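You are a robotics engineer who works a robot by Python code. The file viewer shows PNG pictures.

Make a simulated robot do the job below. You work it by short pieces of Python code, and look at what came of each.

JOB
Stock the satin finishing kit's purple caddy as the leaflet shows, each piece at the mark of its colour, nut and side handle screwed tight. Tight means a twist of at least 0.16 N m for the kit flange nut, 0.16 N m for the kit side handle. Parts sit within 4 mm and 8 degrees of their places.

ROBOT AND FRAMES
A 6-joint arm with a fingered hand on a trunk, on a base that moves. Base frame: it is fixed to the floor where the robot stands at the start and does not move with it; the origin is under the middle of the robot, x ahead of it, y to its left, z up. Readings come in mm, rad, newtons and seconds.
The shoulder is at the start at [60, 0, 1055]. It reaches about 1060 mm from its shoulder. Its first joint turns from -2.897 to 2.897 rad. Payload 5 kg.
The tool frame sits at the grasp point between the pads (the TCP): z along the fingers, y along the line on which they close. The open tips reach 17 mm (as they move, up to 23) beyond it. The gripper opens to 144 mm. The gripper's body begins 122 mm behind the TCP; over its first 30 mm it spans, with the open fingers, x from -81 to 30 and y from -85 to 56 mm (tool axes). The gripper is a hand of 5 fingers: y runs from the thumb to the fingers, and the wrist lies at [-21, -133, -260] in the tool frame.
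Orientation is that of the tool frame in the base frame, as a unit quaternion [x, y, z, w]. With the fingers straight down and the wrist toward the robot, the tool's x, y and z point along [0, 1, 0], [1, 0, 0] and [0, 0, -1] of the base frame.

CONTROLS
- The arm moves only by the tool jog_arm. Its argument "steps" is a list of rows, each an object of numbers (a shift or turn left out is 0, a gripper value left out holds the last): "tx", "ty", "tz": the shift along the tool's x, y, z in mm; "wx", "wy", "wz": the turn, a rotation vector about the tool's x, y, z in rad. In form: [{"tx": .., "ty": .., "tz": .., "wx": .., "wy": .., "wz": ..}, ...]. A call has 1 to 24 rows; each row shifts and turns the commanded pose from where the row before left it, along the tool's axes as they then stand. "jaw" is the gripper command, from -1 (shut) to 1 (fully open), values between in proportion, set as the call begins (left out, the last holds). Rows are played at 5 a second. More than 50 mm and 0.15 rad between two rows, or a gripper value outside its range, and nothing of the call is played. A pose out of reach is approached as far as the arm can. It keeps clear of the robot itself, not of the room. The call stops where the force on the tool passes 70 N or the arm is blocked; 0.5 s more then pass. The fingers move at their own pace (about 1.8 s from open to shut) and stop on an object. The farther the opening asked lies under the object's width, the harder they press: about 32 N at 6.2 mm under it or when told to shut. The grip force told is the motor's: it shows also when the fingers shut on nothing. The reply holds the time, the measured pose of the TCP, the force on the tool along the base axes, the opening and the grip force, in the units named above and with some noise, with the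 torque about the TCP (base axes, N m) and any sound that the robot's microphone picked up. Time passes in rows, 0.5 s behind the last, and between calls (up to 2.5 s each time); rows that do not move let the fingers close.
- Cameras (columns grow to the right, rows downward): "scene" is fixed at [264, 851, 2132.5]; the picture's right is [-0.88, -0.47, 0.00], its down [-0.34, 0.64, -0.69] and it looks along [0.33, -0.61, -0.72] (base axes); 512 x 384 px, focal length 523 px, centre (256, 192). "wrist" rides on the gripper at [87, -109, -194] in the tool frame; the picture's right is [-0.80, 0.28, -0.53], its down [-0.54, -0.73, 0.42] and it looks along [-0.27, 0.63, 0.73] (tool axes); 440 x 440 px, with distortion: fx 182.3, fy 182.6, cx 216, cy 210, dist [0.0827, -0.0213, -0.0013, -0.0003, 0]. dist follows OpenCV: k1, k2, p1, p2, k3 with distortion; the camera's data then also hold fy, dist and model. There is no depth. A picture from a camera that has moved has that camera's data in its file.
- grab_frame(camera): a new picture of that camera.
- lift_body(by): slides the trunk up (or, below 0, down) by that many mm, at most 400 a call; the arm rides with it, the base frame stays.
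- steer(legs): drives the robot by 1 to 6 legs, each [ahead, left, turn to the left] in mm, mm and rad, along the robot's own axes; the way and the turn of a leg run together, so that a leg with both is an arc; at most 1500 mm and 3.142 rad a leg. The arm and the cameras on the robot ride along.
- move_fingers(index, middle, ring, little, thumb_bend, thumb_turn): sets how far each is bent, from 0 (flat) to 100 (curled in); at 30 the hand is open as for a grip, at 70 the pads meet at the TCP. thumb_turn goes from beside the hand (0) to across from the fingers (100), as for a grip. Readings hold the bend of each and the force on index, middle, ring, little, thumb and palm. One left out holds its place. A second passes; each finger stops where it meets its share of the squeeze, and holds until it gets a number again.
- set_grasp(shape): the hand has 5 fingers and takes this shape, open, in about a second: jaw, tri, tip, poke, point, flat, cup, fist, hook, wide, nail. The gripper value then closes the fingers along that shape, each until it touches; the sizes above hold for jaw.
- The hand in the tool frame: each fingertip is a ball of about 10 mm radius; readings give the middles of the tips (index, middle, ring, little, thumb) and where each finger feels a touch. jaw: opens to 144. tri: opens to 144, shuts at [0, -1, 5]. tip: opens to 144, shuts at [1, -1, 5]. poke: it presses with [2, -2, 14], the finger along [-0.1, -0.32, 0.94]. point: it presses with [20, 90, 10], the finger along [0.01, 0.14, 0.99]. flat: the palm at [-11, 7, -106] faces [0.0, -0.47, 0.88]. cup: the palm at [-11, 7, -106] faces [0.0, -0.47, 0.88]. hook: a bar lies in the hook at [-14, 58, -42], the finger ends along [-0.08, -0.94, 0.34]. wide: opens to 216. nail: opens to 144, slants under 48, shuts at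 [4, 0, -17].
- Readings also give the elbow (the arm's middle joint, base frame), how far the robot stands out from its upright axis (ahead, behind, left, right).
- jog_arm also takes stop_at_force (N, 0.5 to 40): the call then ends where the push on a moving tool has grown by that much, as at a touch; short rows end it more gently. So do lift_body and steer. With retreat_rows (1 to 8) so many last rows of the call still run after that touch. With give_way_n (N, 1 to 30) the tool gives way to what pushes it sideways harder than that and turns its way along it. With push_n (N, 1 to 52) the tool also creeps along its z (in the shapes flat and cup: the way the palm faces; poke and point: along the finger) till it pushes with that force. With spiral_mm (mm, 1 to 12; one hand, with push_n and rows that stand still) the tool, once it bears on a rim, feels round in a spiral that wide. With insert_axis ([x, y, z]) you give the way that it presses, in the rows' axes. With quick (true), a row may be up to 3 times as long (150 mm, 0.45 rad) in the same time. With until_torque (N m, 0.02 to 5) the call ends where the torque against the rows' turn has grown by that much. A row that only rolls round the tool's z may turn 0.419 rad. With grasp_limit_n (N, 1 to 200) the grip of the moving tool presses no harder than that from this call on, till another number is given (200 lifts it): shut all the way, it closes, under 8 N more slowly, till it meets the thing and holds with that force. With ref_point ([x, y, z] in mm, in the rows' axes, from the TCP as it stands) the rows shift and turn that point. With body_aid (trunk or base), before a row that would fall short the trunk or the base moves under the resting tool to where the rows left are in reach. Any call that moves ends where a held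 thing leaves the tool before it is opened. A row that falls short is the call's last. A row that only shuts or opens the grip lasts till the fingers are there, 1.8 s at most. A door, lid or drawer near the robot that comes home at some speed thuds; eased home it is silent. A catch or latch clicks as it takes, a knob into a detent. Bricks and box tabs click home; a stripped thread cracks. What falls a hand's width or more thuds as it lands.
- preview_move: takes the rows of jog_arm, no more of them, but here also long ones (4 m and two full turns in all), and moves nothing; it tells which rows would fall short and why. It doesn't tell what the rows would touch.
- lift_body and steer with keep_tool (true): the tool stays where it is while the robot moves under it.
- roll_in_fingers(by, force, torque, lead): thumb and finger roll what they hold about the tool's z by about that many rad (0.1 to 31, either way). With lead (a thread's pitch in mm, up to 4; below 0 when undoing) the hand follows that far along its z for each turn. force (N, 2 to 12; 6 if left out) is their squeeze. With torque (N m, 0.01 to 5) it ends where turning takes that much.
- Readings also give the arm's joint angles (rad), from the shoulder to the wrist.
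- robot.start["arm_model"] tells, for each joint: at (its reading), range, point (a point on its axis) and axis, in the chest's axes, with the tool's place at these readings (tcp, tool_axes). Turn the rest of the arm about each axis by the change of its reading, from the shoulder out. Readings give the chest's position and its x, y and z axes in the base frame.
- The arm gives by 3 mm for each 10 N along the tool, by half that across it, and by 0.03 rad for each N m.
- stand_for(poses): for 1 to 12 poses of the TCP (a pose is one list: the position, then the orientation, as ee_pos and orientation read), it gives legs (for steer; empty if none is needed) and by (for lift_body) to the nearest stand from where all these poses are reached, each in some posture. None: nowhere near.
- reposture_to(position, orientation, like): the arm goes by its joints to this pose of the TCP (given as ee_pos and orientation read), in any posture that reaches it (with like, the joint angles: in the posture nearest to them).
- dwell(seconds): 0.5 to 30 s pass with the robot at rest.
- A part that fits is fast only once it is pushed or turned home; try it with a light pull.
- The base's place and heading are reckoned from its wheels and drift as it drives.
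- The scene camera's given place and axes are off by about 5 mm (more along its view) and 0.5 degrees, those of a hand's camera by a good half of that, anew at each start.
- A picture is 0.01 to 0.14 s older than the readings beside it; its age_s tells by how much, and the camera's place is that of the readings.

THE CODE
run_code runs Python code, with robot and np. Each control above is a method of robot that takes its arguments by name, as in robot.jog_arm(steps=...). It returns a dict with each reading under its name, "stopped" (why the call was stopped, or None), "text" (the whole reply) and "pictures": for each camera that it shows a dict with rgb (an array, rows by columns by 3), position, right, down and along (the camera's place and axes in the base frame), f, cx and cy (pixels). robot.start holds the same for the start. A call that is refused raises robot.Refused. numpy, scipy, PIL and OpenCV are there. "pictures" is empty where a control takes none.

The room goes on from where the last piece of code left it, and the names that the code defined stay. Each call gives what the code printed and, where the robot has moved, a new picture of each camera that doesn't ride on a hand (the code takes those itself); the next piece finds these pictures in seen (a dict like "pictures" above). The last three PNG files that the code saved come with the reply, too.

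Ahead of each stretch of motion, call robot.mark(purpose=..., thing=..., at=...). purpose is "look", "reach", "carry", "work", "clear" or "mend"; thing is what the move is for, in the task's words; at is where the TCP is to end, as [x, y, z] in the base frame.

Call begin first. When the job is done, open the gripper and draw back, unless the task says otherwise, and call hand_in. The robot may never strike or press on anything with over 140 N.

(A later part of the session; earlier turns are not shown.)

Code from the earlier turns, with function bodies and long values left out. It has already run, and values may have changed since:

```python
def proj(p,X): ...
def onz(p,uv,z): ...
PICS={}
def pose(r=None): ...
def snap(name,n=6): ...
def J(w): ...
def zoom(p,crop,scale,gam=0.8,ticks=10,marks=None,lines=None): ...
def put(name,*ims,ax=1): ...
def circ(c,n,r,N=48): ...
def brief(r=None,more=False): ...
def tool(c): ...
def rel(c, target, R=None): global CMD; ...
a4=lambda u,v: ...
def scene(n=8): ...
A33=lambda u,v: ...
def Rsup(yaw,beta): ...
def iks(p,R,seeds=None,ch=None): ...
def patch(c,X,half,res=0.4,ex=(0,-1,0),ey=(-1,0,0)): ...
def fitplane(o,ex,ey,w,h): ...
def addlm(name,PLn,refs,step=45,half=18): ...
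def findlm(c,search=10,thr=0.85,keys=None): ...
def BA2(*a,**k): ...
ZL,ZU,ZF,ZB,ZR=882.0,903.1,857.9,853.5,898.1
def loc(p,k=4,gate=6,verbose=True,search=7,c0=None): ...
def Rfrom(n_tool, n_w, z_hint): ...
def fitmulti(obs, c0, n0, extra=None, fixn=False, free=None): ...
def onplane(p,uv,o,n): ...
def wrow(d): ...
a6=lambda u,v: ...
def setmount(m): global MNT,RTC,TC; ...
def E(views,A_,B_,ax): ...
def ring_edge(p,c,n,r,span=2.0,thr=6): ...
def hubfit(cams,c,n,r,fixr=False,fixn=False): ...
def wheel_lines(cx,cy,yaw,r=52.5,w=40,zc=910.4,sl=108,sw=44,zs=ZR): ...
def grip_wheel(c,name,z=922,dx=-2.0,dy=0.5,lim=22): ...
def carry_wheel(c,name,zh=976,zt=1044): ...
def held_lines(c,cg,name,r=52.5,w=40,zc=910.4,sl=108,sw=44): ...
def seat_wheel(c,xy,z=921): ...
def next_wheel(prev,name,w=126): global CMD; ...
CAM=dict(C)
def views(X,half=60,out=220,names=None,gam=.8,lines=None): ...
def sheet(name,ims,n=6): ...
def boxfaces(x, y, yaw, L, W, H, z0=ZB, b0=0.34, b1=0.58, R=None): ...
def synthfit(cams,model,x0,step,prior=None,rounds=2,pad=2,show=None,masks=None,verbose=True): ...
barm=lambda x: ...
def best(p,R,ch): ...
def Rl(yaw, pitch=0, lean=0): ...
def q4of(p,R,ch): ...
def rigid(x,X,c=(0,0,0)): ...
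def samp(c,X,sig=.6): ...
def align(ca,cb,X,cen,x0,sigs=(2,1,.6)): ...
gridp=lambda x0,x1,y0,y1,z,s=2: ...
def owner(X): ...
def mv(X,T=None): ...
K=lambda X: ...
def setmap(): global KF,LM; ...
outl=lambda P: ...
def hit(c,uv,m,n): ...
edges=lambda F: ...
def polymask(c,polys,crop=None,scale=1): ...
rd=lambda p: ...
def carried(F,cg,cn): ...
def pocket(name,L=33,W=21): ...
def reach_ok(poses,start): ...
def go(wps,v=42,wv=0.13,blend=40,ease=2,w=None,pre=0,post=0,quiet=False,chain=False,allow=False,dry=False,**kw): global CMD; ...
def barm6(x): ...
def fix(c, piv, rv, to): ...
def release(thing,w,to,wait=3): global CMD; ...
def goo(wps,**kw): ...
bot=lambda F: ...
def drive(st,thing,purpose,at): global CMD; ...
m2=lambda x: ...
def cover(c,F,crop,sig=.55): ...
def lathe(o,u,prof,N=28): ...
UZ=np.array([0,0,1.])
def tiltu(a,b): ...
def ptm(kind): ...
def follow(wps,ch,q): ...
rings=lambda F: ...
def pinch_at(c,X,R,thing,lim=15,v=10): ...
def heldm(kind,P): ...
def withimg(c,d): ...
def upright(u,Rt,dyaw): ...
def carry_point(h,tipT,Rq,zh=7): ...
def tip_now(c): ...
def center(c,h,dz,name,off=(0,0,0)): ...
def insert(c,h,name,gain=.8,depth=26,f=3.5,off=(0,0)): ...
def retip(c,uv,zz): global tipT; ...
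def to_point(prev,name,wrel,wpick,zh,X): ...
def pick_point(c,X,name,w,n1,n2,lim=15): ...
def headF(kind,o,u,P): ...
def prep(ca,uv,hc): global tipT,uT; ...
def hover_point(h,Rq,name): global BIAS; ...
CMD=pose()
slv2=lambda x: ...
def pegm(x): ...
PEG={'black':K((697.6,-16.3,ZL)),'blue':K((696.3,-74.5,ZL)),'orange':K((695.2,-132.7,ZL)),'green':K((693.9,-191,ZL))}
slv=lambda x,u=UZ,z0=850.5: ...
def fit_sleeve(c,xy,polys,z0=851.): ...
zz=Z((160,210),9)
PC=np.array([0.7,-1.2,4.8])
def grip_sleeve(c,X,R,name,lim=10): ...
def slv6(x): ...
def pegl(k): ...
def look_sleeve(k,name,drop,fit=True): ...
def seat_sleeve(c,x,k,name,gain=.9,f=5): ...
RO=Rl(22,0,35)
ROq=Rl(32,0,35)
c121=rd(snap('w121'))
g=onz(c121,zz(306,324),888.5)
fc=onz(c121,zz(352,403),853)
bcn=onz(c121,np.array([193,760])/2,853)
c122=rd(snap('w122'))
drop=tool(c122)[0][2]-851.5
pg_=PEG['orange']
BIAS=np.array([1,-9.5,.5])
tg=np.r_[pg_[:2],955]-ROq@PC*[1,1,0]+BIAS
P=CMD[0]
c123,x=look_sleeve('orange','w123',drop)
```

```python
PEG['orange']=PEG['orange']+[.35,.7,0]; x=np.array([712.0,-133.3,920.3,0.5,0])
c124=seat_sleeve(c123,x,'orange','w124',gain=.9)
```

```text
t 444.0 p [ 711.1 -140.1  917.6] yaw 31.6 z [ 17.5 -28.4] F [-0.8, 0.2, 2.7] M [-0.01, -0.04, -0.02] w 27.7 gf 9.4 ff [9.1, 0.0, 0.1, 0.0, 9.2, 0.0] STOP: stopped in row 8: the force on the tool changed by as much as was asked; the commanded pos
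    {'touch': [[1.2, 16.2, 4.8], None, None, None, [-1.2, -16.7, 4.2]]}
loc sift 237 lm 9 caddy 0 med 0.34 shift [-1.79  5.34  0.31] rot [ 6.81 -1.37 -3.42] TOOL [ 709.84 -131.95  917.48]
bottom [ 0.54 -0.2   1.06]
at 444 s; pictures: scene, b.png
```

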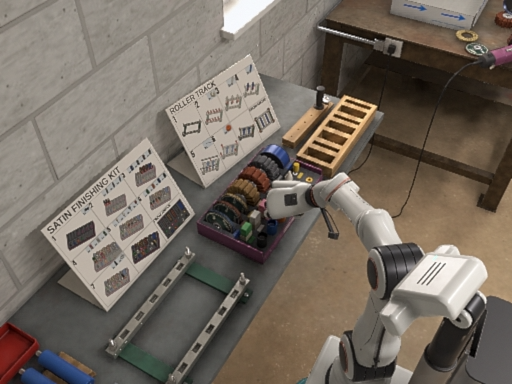

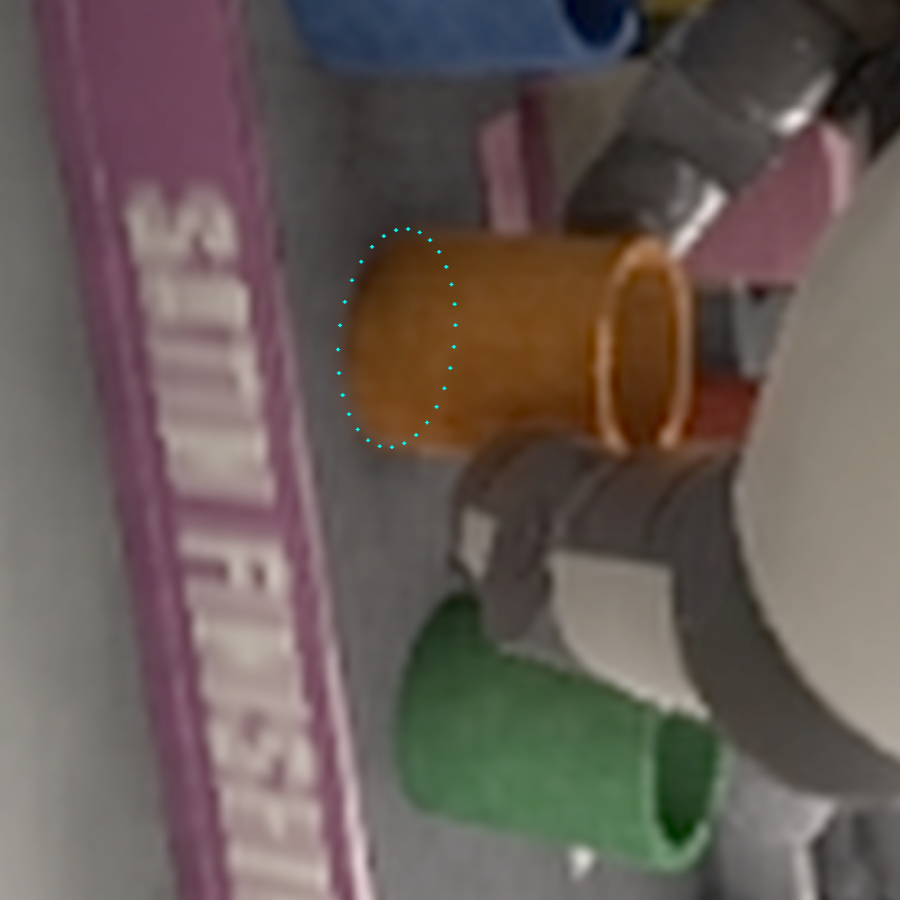

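```python
for k in PICS:
    if k not in CAM and ('c'+k[1:]) in globals() and isinstance(globals()['c'+k[1:]],dict) and 'rgb' in globals()['c'+k[1:]]: CAM[k]=globals()['c'+k[1:]]
CAM.pop('w62',None)
sheet('a.png',views((828,-782,880),half=40,out=260,names=['w4','w5','w6','w49','w53','w83','w84','w85','w96','w97','w98','w103'],gam=.9),6)
sheet('b.png',views((835.8,-722.5,920),half=70,out=260,names=['w4','w13','w49','w64','w83','w84','w85','w91','w96','w98','w103','w80'],gam=.6),6)
ST=K((692,-263,892)); print(ST)
v=views((692,-263,892),half=30,out=260,names=['w47','w53','w51'])+views(ST,half=30,out=260,names=['w64','w68','w73','w77','w86','w90','w94','w95','w116'])
sheet('c.png',v,6)
```

```text
[ 705.45 -264.77  892.  ]
at 444 s; pictures: a.png, b.png, c.png
```

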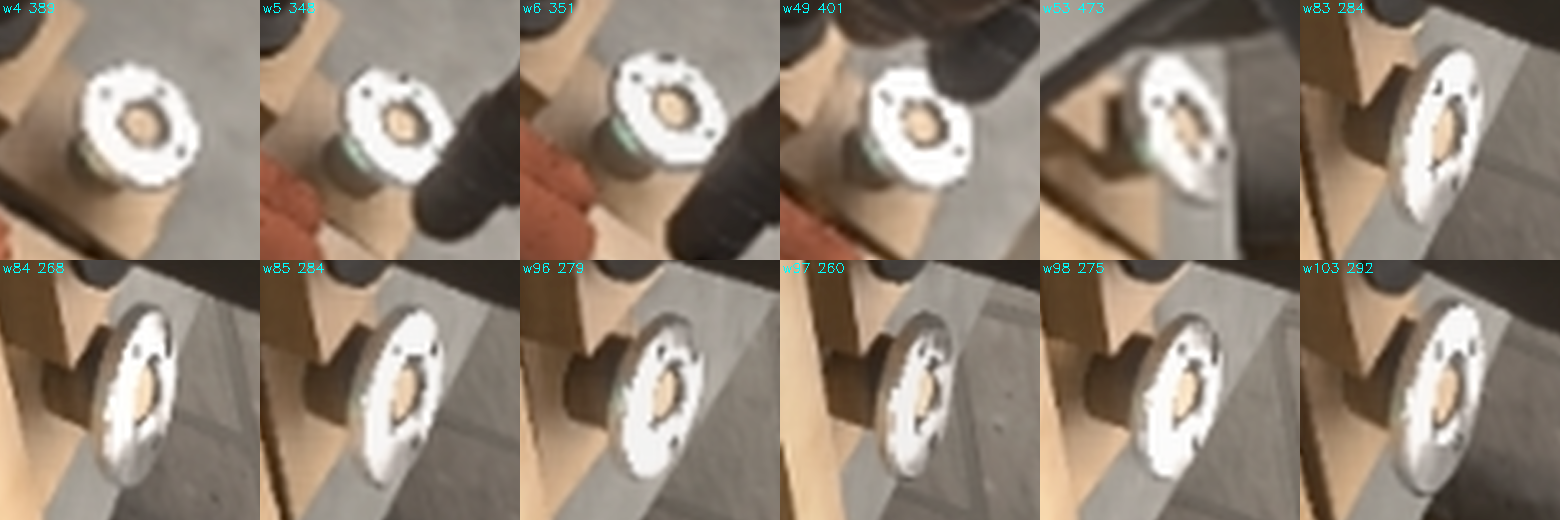

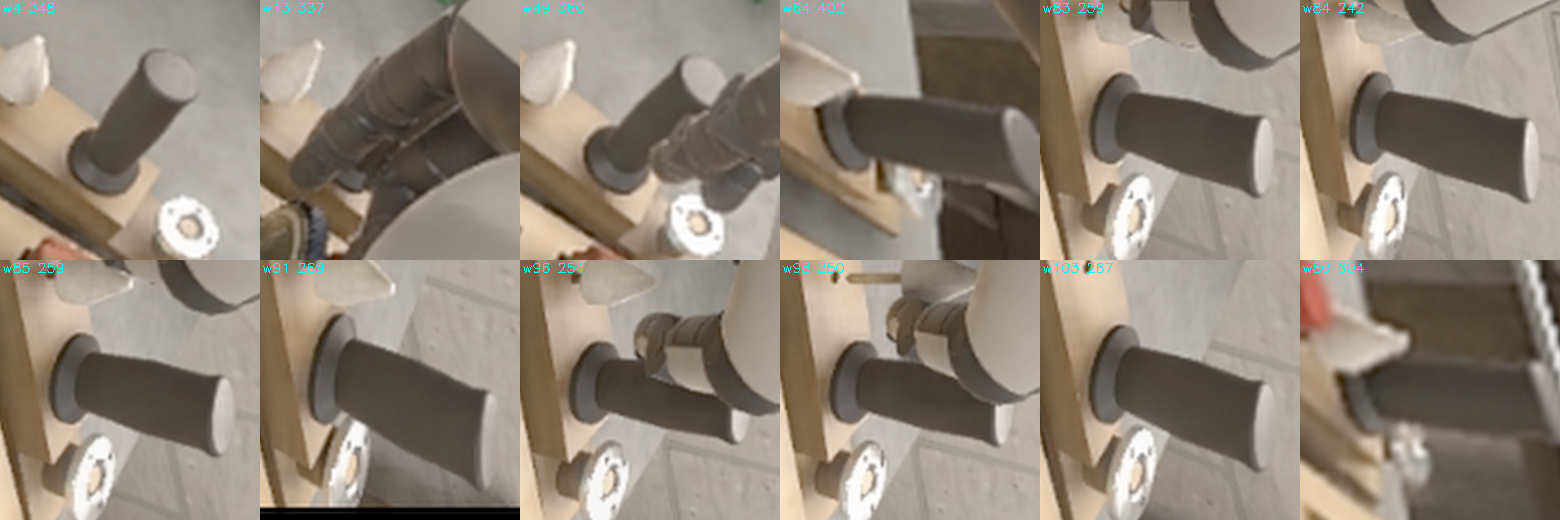

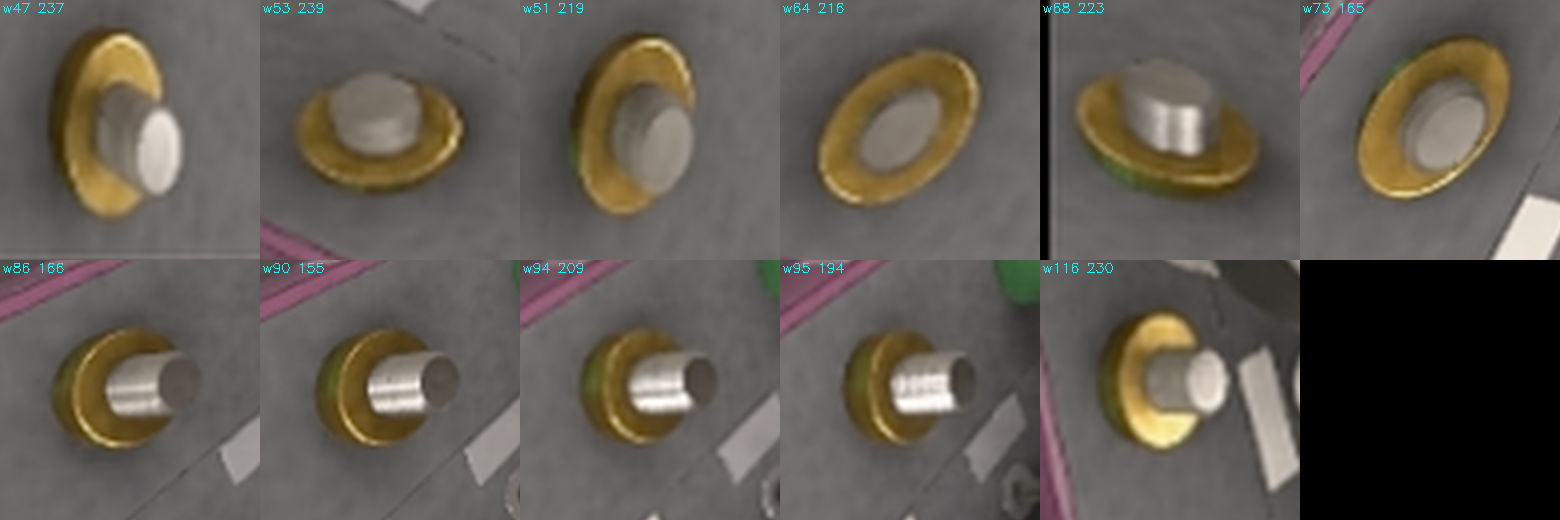

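```python
def nutm(x):
    # x,y,ztop,R,t,rb,hb,rbore
    o=np.array([x[0],x[1],x[2]]); u=UZ if len(x)<10 else tiltu(x[8],x[9])
    return [(lathe(o,u,[(x[5],-x[6]),(x[5],-x[4])]),None,'b'),(lathe(o,u,[(x[3],-x[4]),(x[3],0)]),None,'s'),(lathe(o,u,[(x[3],0)]),None,'t'),(lathe(o,u,[(x[7],0)]),None,'i')]
NUT=synthfit([CAM[k] for k in('w4','w83','w85','w96','w98','w103')],nutm,[828,-782.5,886,20,4,11,20,7.5],[.3,.3,.3,.3,.3,.3,.5,.3],rounds=3,show='a.png')
def studm(x):
    o=np.array([x[0],x[1],ZL])
    return [(lathe(o,UZ,[(x[2],0),(x[2],x[3])]),None,'c'),(lathe(o,UZ,[(x[2],x[3])]),None,'ct'),(lathe(o,UZ,[(x[4],x[3]),(x[4],x[5]-1),(x[4]-1,x[5])]),None,'s'),(lathe(o,UZ,[(x[4]-1,x[5])]),None,'t')]
STUD=synthfit([CAM[k] for k in('w64','w68','w73','w86','w94','w116')],studm,[705.5,-264.8,14,6,7,22],[.3,.3,.2,.3,.2,.3],rounds=3,show='b.png')
def holem(x):
    o=np.array([x[0],x[1],x[2]]); return [(lathe(o,UZ,[(x[3],0)]),None,'r'),(lathe(o,UZ,[(x[4],0)]),None,'i')]
TH=synthfit([CAM[k] for k in('w64','w68','w102','w116','w80')],holem,[*K((690,-336,882))[:2],882.3,13,5],[.3,.3,.3,.2,.2],rounds=3,show='c.png')
```

```text
[ 829.3  -783.6   884.04   19.28    5.96   11.71   20.27    9.51] rms 31.1
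[ 705.71 -262.82   13.07    8.44    6.12   23.27] rms 19.6
[ 702.84 -337.29  882.3    10.79    4.54] rms 11.3
at 444 s; pictures: a.png, b.png, c.png
```

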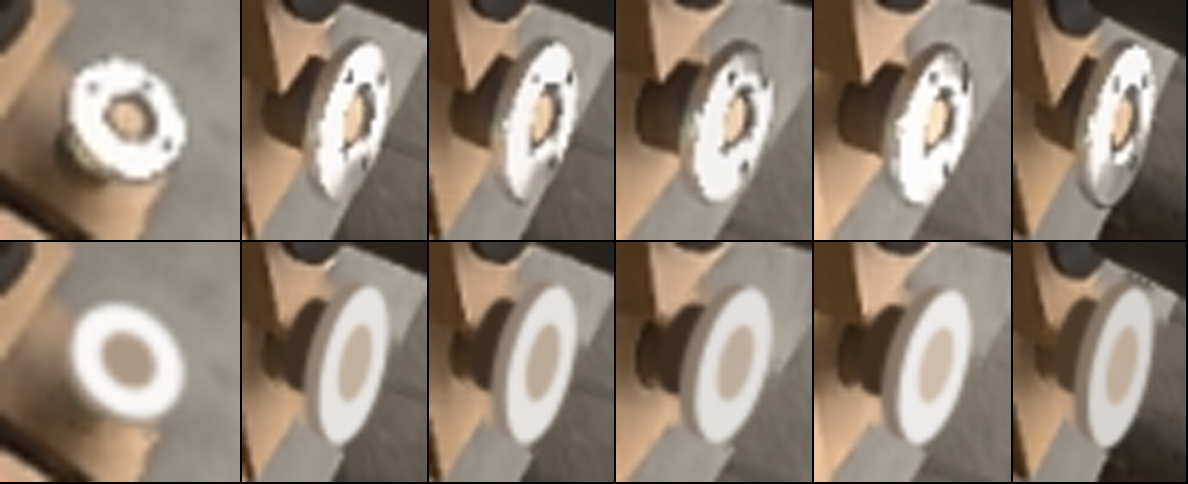

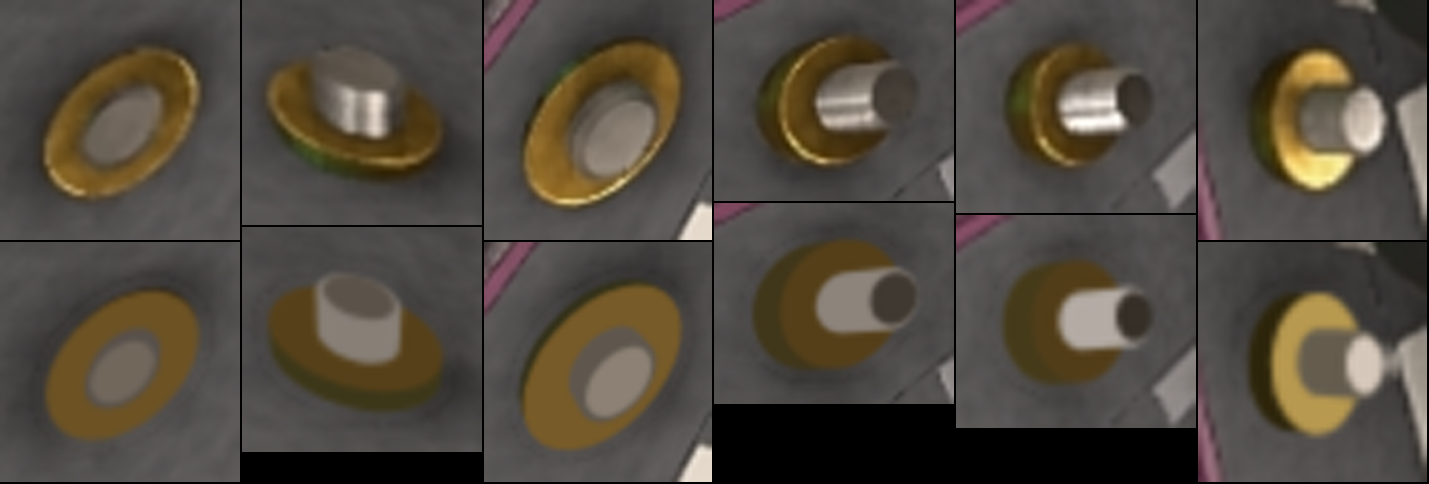

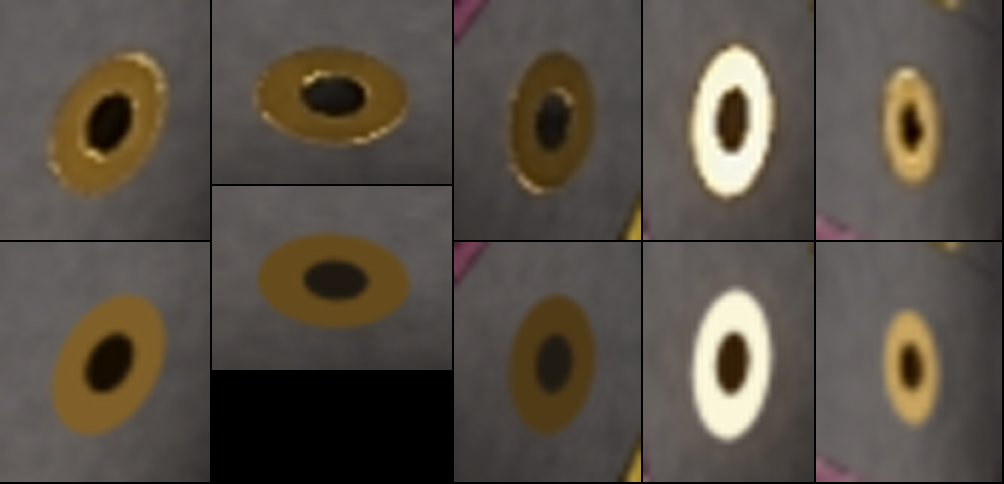

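```python
def nutl(x): 
    o=np.array(x[:3]); u=UZ if len(x)<10 else tiltu(x[8],x[9]); return [circ(o,u,x[3],40),circ(o-u*x[4],u,x[3],40),circ(o,u,7,16)]
X=(829,-783,880)
sheet('a.png',views(X,half=34,out=480,names=['w97','w84','w96'],gam=1.1)+views(X,half=34,out=480,names=['w97','w84','w96'],gam=1.1,lines=nutl(NUT)),3)
sheet('b.png',views(X,half=34,out=480,names=['w5','w6','w49'],gam=1.1)+views(X,half=34,out=480,names=['w4','w5','w49'],gam=1.1,lines=nutl(NUT)),3)
```

```text
at 444 s; pictures: a.png, b.png
```

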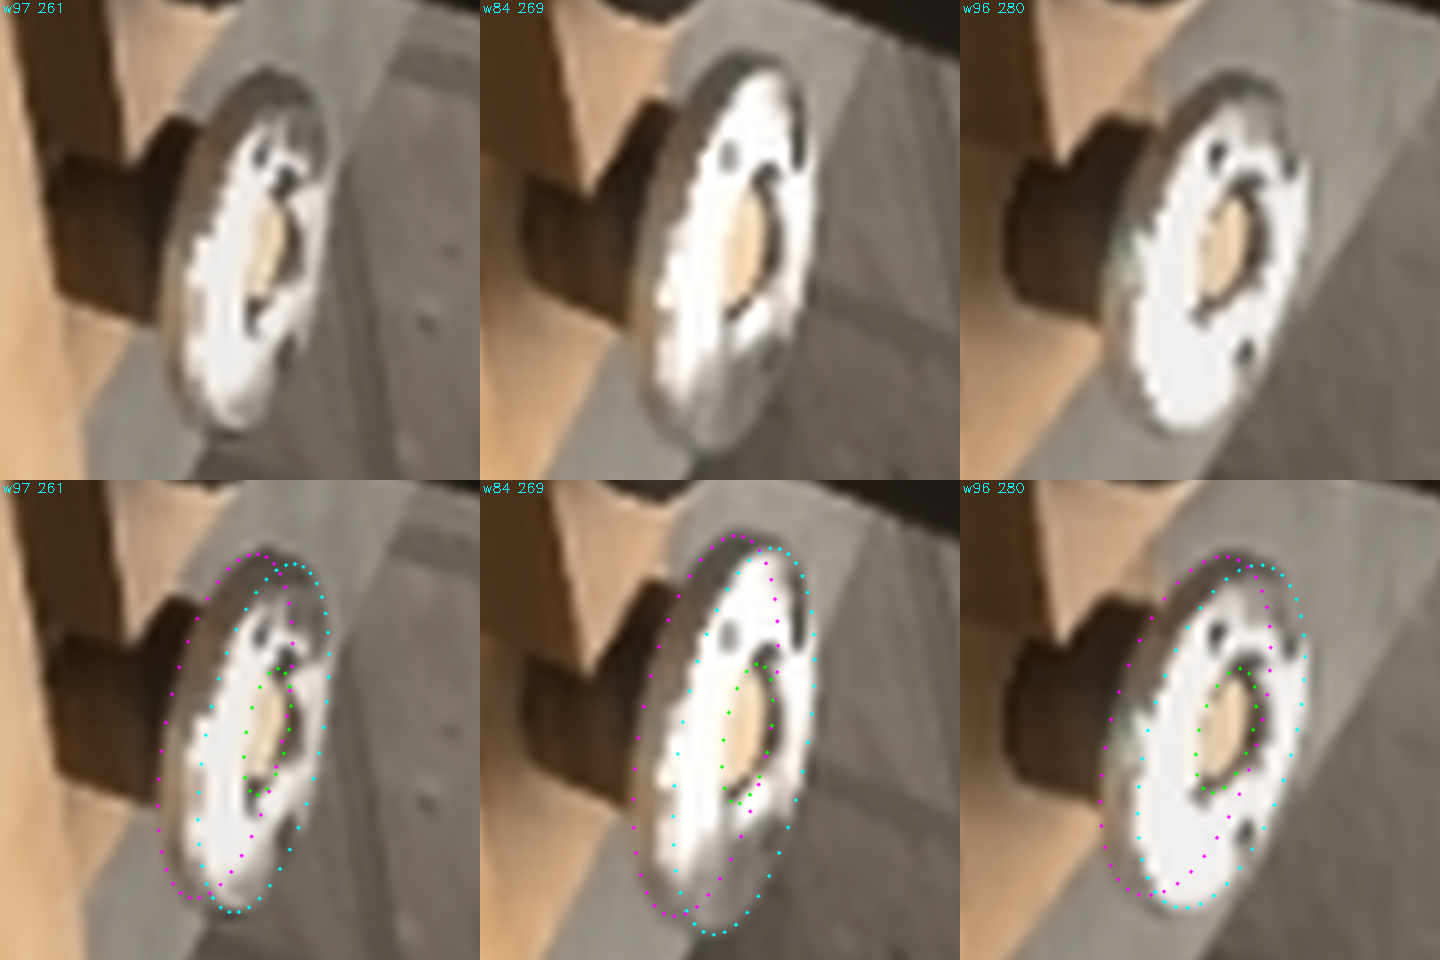

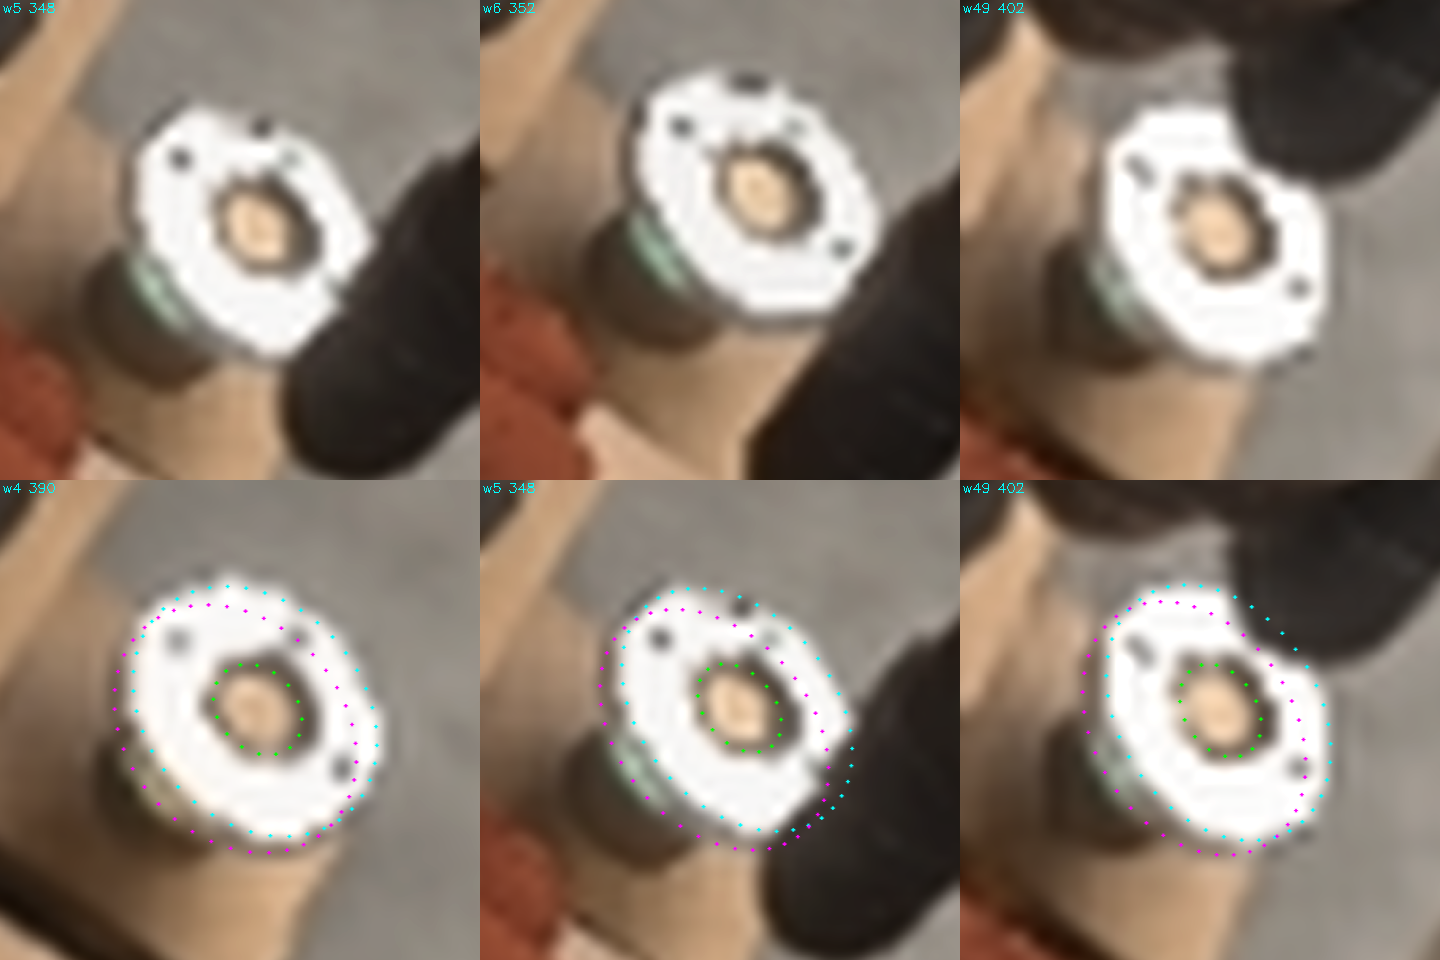

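```python
P0=release('orange sleeve',42,pose()[0]+[0,0,90])
RN=Rl(-25)
goo([(P0[0]+[-6,8,45],P0[1]),(P0[0]+[25,-10,100],Rl(-10,0,10))],blend=20,v=30)
assert pose()[0][2]>1005
drive((250,-430),'flange nut','reach',[829,-784,915])
BIAS=np.array([-1,-6,.5])
tg=np.array([829.3,-783.6,920])-RN@PC*[1,1,0]+BIAS
go([(tg+[-10,-8,75],RN),(tg+[0,-4,40],RN),(tg+[0,-3,0],RN)],w=54,blend=25,v=28,post=1)
c125=loc(snap('w125'),gate=12,search=10,k=8); c125r=rd(PICS['w125']); print(pose()[0]-tool(c125)[0],tool(c125r)[0])
put('a.png',zoom(c125,(0,0,440,440),2))
put('b.png',zoom(c125,(160,210,260,310),9,gam=1,lines=nutl(NUT)))
```

```text
t 448.7 p [ 735.6 -149.9 1017.3] yaw -9.6 z [-2.  -9.8] F [1.0, 0.2, -0.2] M [0.0, -0.02, 0.0] w 44.0 gf 0.0 ff [0.0, 0.1, 0.0, 0.0, 0.1, 0.1] STOP: 
t 452.1 p [ 731.8 -789.9 1016.7] yaw -9.8 z [-2.  -9.6] F [-0.4, -0.5, 0.2] M [0.05, 0.01, -0.01] w 44.0 gf 0.1 ff [0.0, 0.0, 0.0, 0.0, 0.1, 0.1] STOP: 
   tips [[-0.3, 31.1, 5.7], [-12.0, -5.9, -67.6], [-34.4, -10.2, -77.5], [-52.3, -11.0, -88.2], [0.5, -31.6, 4.1]] bend [58.0, 93.0, 95.0, 96.0, 58.0, 100.0] q [0.796, -0.072, 0.0, 1.817, 0.094, 0.939, -1.107] base [252.0, -435.6, -0.013] chest [254.3, -435.1, 955.9]
t 455.0 p [ 829.5 -795.   920.6] yaw -25.2 z [-0.1 -0.1] F [0.7, 0.3, -0.4] M [0.01, 0.01, 0.01] w 54.2 gf 0.0 ff [0.1, 0.0, 0.0, 0.0, 0.1, 0.0] STOP: 
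loc sift 80 lm 0 caddy 0 med 0.39 shift [-1.8  14.05 -1.99] rot [ 7.71 -3.06 -2.8 ] TOOL [ 829.66 -778.74  919.29]
[ -0.16 -16.26   1.31] [ 829.67 -793.44  921.11]
at 455 s; pictures: scene, a.png, b.png
```

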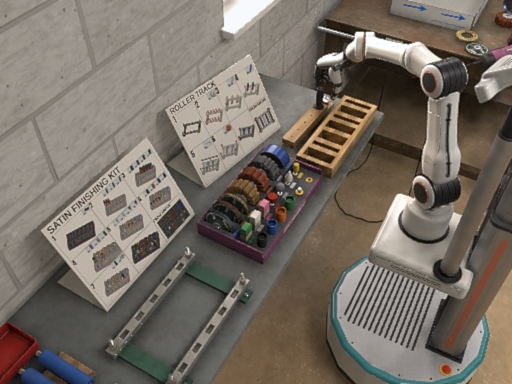

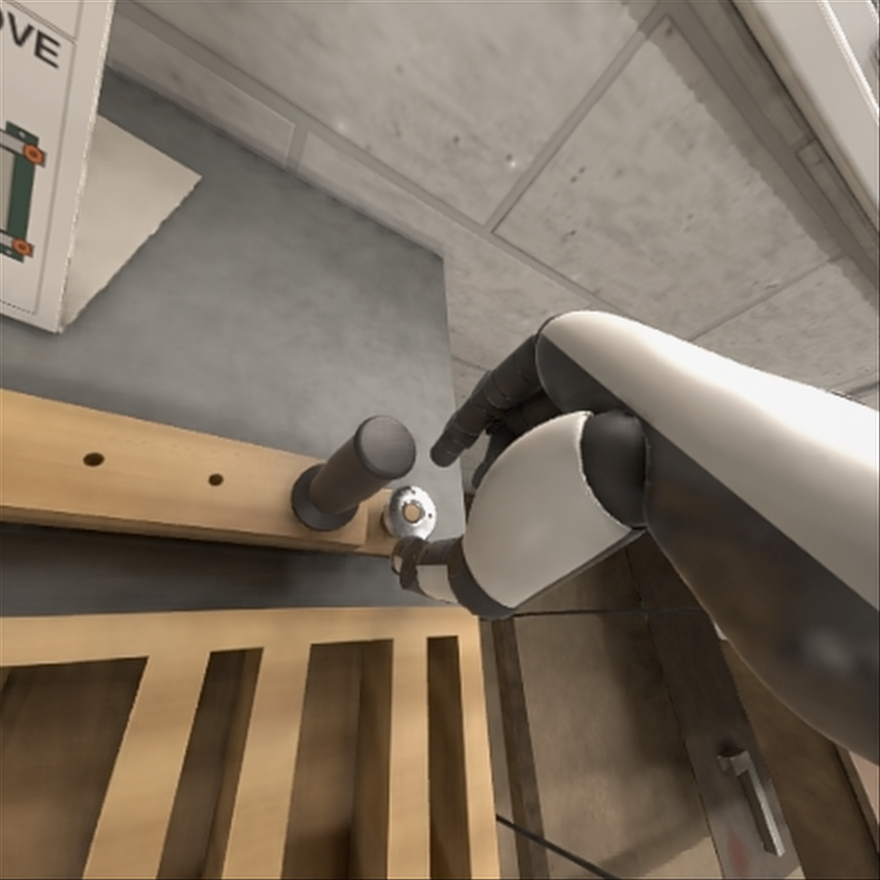

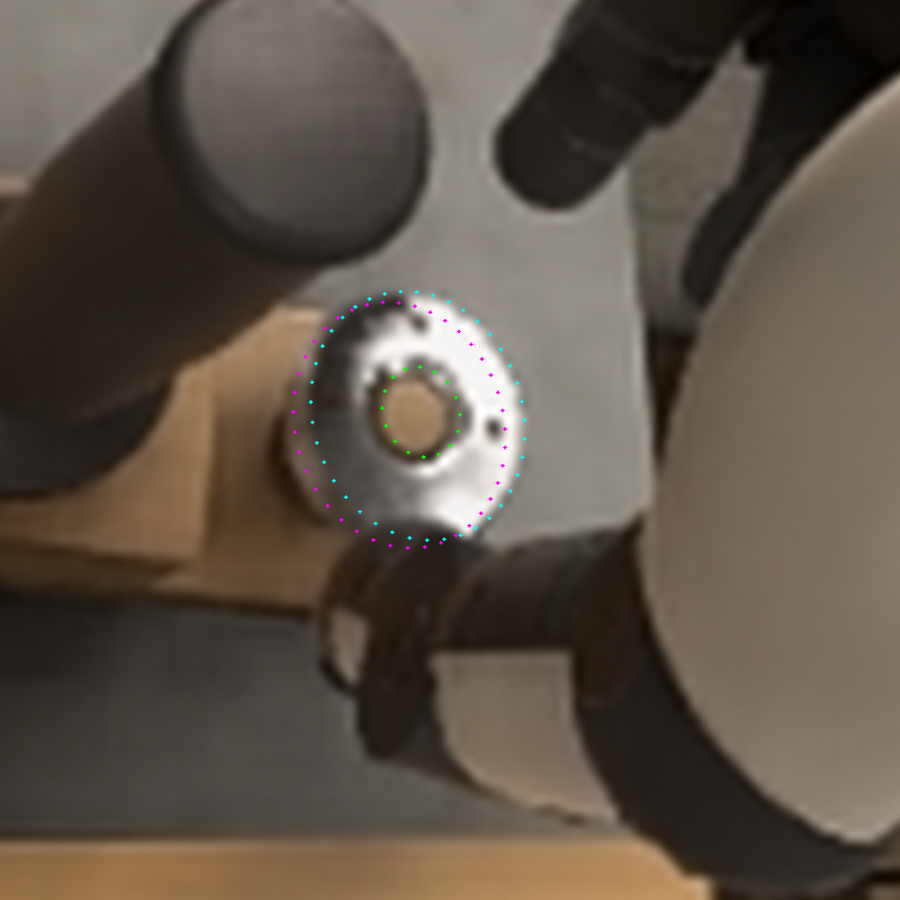

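```python
import inspect
print(BIAS, CMD)
brief(more=True)
```

```text
[-1.  -6.   0.5] (array([ 829.09, -793.74,  920.5 ]), array([[ 0.42,  0.91,  0.  ],
       [ 0.91, -0.42,  0.  ],
       [ 0.  ,  0.  , -1.  ]]))
t 455.0 p [ 829.5 -795.   920.6] yaw -25.2 z [-0.1 -0.1] F [0.7, 0.3, -0.4] M [0.01, 0.01, 0.01] w 54.2 gf 0.0 ff [0.1, 0.0, 0.0, 0.0, 0.1, 0.0] STOP: 
   tips [[0.0, 37.2, 6.1], [-12.0, -5.9, -67.6], [-34.4, -10.2, -77.5], [-52.3, -11.0, -88.2], [-0.1, -38.1, 3.6]] bend [54.0, 93.0, 95.0, 96.0, 55.0, 100.0] q [0.679, 0.194, 0.0, 1.749, 0.101, 0.681, -0.614] base [252.0, -435.3, -0.013] chest [253.6, -434.0, 955.4]
at 455 s; pictures: none, as the robot has not moved
```

```python
import dis
print(inspect.getdoc(go), inspect.getdoc(loc))
c=c125
print(c.keys())
print(tool(c))
uv=proj(c,np.array([829.3,-783.6,884.]))
print(uv)
from PIL import Image
Image.fromarray(c['rgb']).resize((880,880),Image.LANCZOS).save('full.png')
im=zoom(c,(int(uv[0]-60),int(uv[1]-50),int(uv[0]+60),int(uv[1]+50)),8)
print(type(im))
```

```text
None None
dict_keys(['position', 'right', 'down', 'along', 'f', 'cx', 'cy', 'fy', 'dist', 'model', 'age_s', 'rgb', 'ee', 'read'])
(array([ 829.66, -778.74,  919.29]), array([[ 0.42,  0.91,  0.  ],
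       [ 0.91, -0.42, -0.  ],
       [-0.  ,  0.  , -1.  ]]))
[206.8  255.66]
<class 'numpy.ndarray'>
at 455 s; pictures: full.png
```

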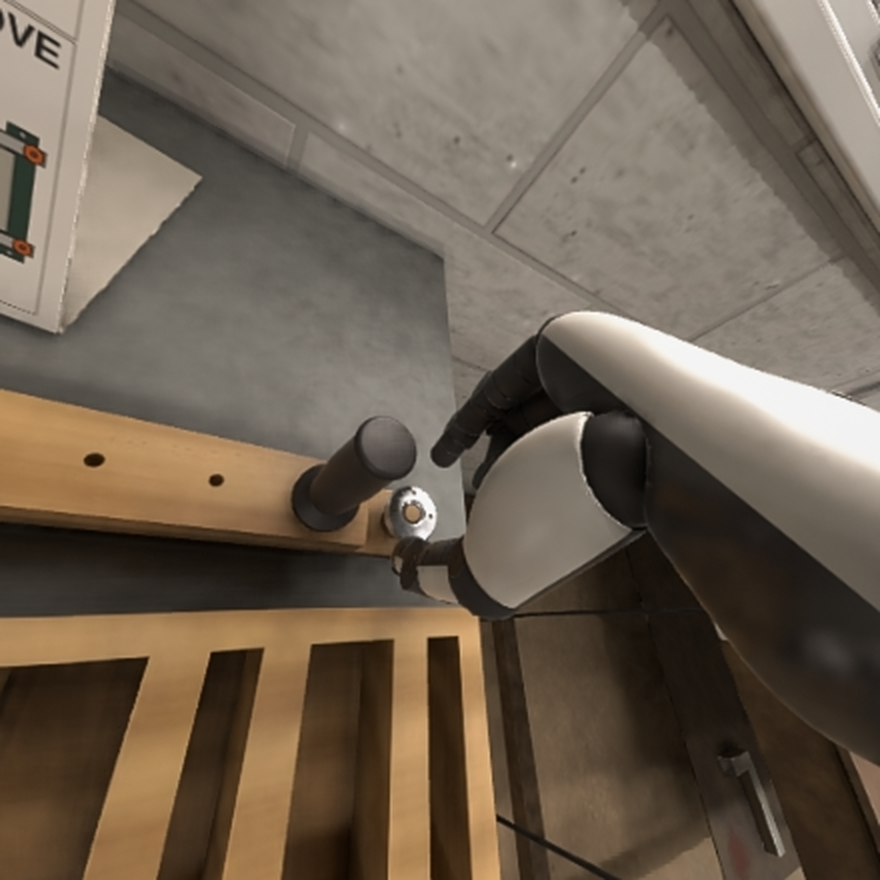

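```python
print(NUT, PC, RN)
im=zoom(c,(int(uv[0]-40),int(uv[1]-35),int(uv[0]+40),int(uv[1]+35)),11)
im2=zoom(c,(int(uv[0]-40),int(uv[1]-35),int(uv[0]+40),int(uv[1]+35)),11,lines=nutl(NUT))
Image.fromarray(np.hstack([im,im2])).save('z.png')
v=views(np.array([829.3,-783.6,880.]),half=45,out=260)
print(type(v))
try:
    Image.fromarray(v).save('v.png')
except Exception as e: print(e)
print(list(CAM.keys())[-20:])
```

```text
[ 829.3  -783.6   884.04   19.28    5.96   11.71   20.27    9.51] [ 0.7 -1.2  4.8] [[ 0.42  0.91  0.  ]
 [ 0.91 -0.42  0.  ]
 [ 0.    0.   -1.  ]]
<class 'list'>
'list' object has no attribute '__array_interface__'
['w105', 'w106', 'w107', 'w108', 'w109', 'w110', 'w111', 'w112', 'w113', 'w114', 'w115', 'w116', 'w117', 'w118', 'w119', 'w120', 'w121', 'w122', 'w123', 'w124']
at 455 s; pictures: z.png
```

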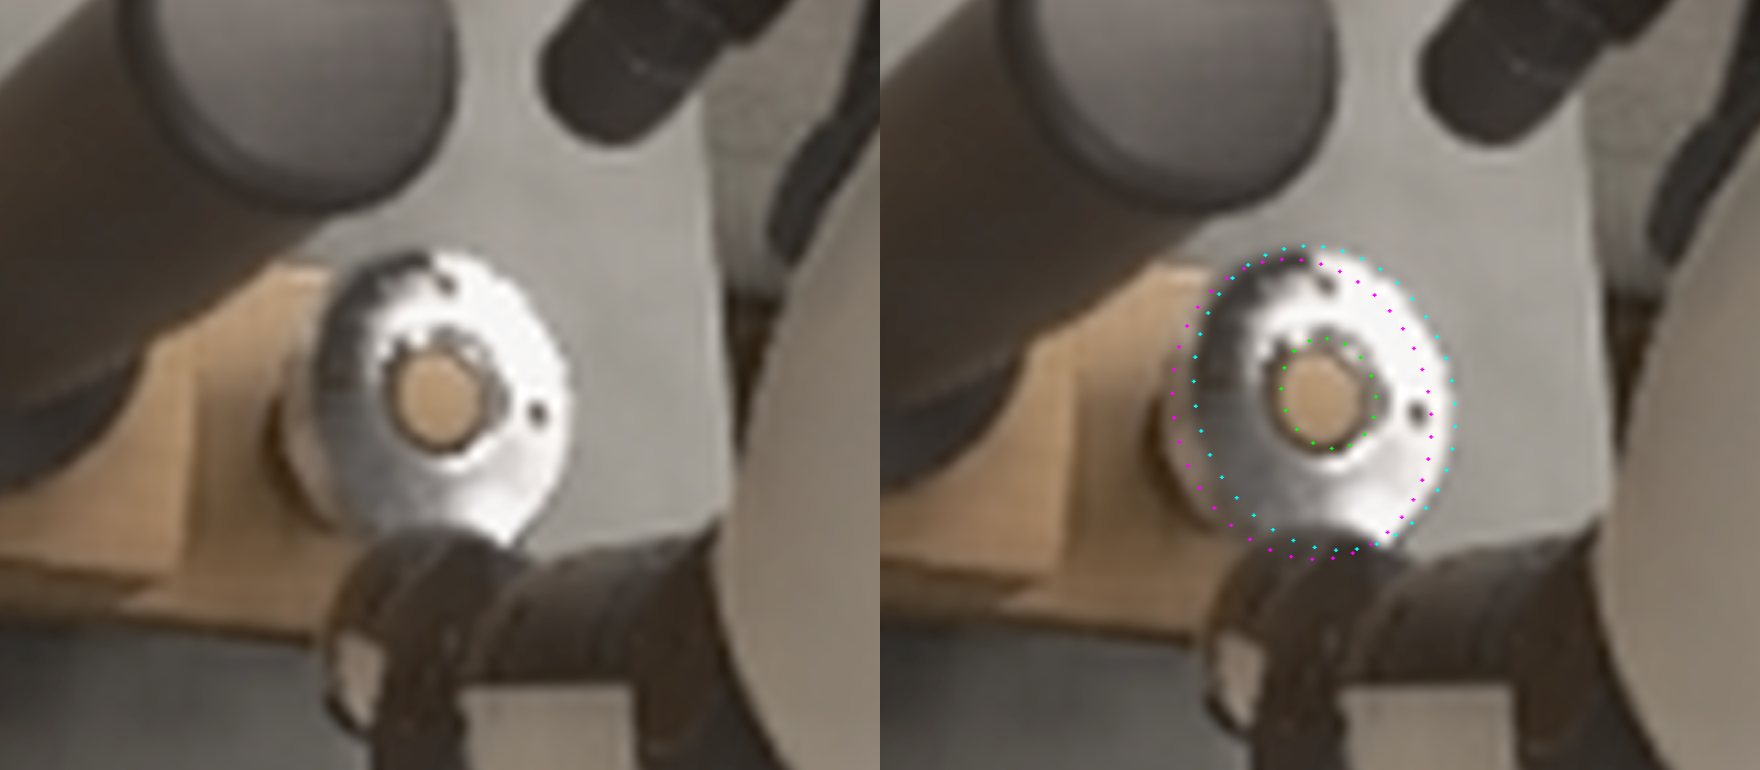

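```python
for u,v in [(480,608),(430,607),(380,607),(300,610),(200,614)]:
    print(onz(c,(u/2-0.25,v/2-0.25),898).round(1))
T=rel(c125,np.array([829.3,-783.6,881.5])-RN@PC,RN)
print(T)
for t in [[0,37.2,6.1],[0,-38.1,3.6]]:
    print((np.array([829.3,-783.6,881.5])-RN@PC+RN@np.array(t)).round(1))
```

```text
[ 767.7 -821.4  898. ]
[ 769.9 -783.6  898. ]
[ 771.5 -751.1  898. ]
[ 772.8 -708.2  898. ]
[ 774.3 -666.5  898. ]
(array([ 829.52, -799.74,  887.51]), array([[ 0.43,  0.9 , -0.  ],
       [ 0.9 , -0.43,  0.  ],
       [ 0.  , -0.  , -1.  ]]))
[ 863.8 -800.5  880.2]
[ 795.6 -768.6  882.7]
at 455 s; pictures: none, as the robot has not moved
```

```python
robot.mark(purpose="reach",thing="kit flange nut",at=T[0].round(1).tolist())
mid=(T[0]+np.array([0,0,18.]),T[1])
r=go([mid,T],v=10,chain=True,blend=8,stop_at_force=4)
c126=snap('w126')
c126=loc(c126,k=8,gate=14,search=14)
print(tool(c126))
uv=proj(c126,np.array([829.3,-783.6,884.]))
im=zoom(c126,(int(uv[0]-50),int(uv[1]-45),int(uv[0]+50),int(uv[1]+45)),9,lines=nutl(NUT))
Image.fromarray(im).save('z.png')
```

```text
t 456.9 p [ 829.1 -799.9  887.7] yaw -25.6 z [-0.1  0.2] F [0.1, 0.5, -0.2] M [-0.01, -0.02, 0.0] w 54.2 gf 0.1 ff [0.0, 0.0, 0.0, 0.0, 0.1, 0.0] STOP: 
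loc sift 63 lm 0 caddy 0 med 0.67 shift [ -3.64   9.53 -22.58] rot [48.09  5.09 11.9 ] TOOL [ 835.5  -788.69  869.88]
(array([ 835.5 , -788.69,  869.88]), array([[ 0.42,  0.91,  0.04],
       [ 0.91, -0.42, -0.  ],
       [ 0.02,  0.04, -1.  ]]))
at 457 s; pictures: scene, z.png
```

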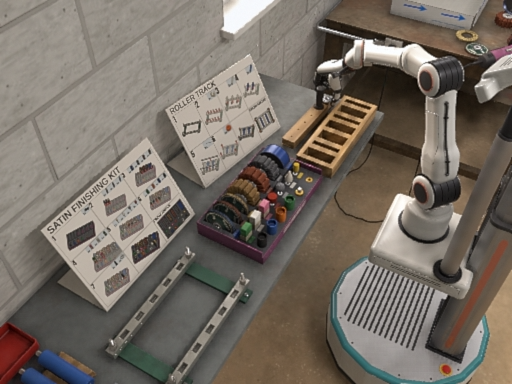

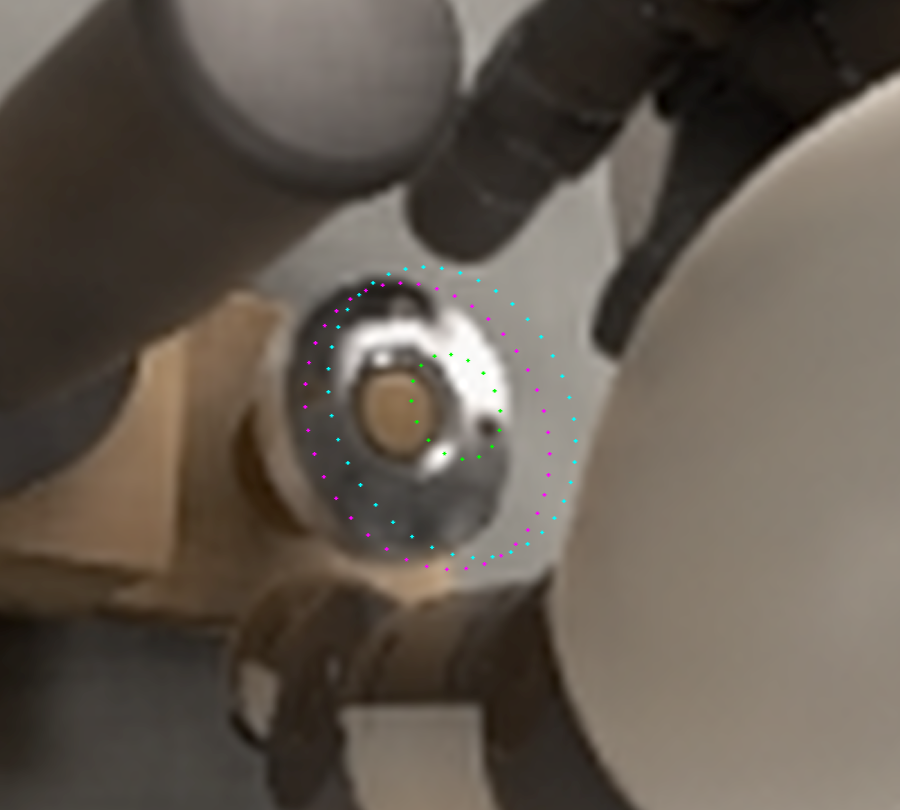

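```python
def likeref(c,ref):
    # camera of c from its readings, corrected by the same rigid transform as ref
    a=rd(ref); b=rd(c)
    Ra=np.array([a['right'],a['down'],a['along']]).T; Rm=np.array([ref['right'],ref['down'],ref['along']]).T
    D=Rm@Ra.T
    o=dict(c)
    o['position']=np.array(ref['position'])+D@(np.array(b['position'])-np.array(a['position']))
    for k in ['right','down','along']: o[k]=D@np.array(b[k])
    return o
c126=likeref(c126,c125)
print(tool(c126))
uv=proj(c126,np.array([829.3,-783.6,884.]))
Rt=tool(c126)
tips=[Rt[0]+Rt[1]@np.array(t) for t in [[0,37.2,6.1],[0,-38.1,3.6]]]
print(np.round(tips,1))
im=zoom(c126,(int(uv[0]-50),int(uv[1]-45),int(uv[0]+50),int(uv[1]+45)),9,lines=nutl(NUT))
Image.fromarray(im).save('z.png')
print([proj(c126,t) for t in tips], uv)
```

```text
(array([ 835.53, -788.78,  869.87]), array([[ 0.42,  0.91,  0.04],
       [ 0.91, -0.42, -0.  ],
       [ 0.02,  0.04, -1.  ]]))
[[ 869.6 -804.3  865.3]
 [ 801.1 -772.9  864.7]]
[array([222.51, 226.84]), array([206.1 , 277.86])] [220.61 249.08]
at 457 s; pictures: z.png
```

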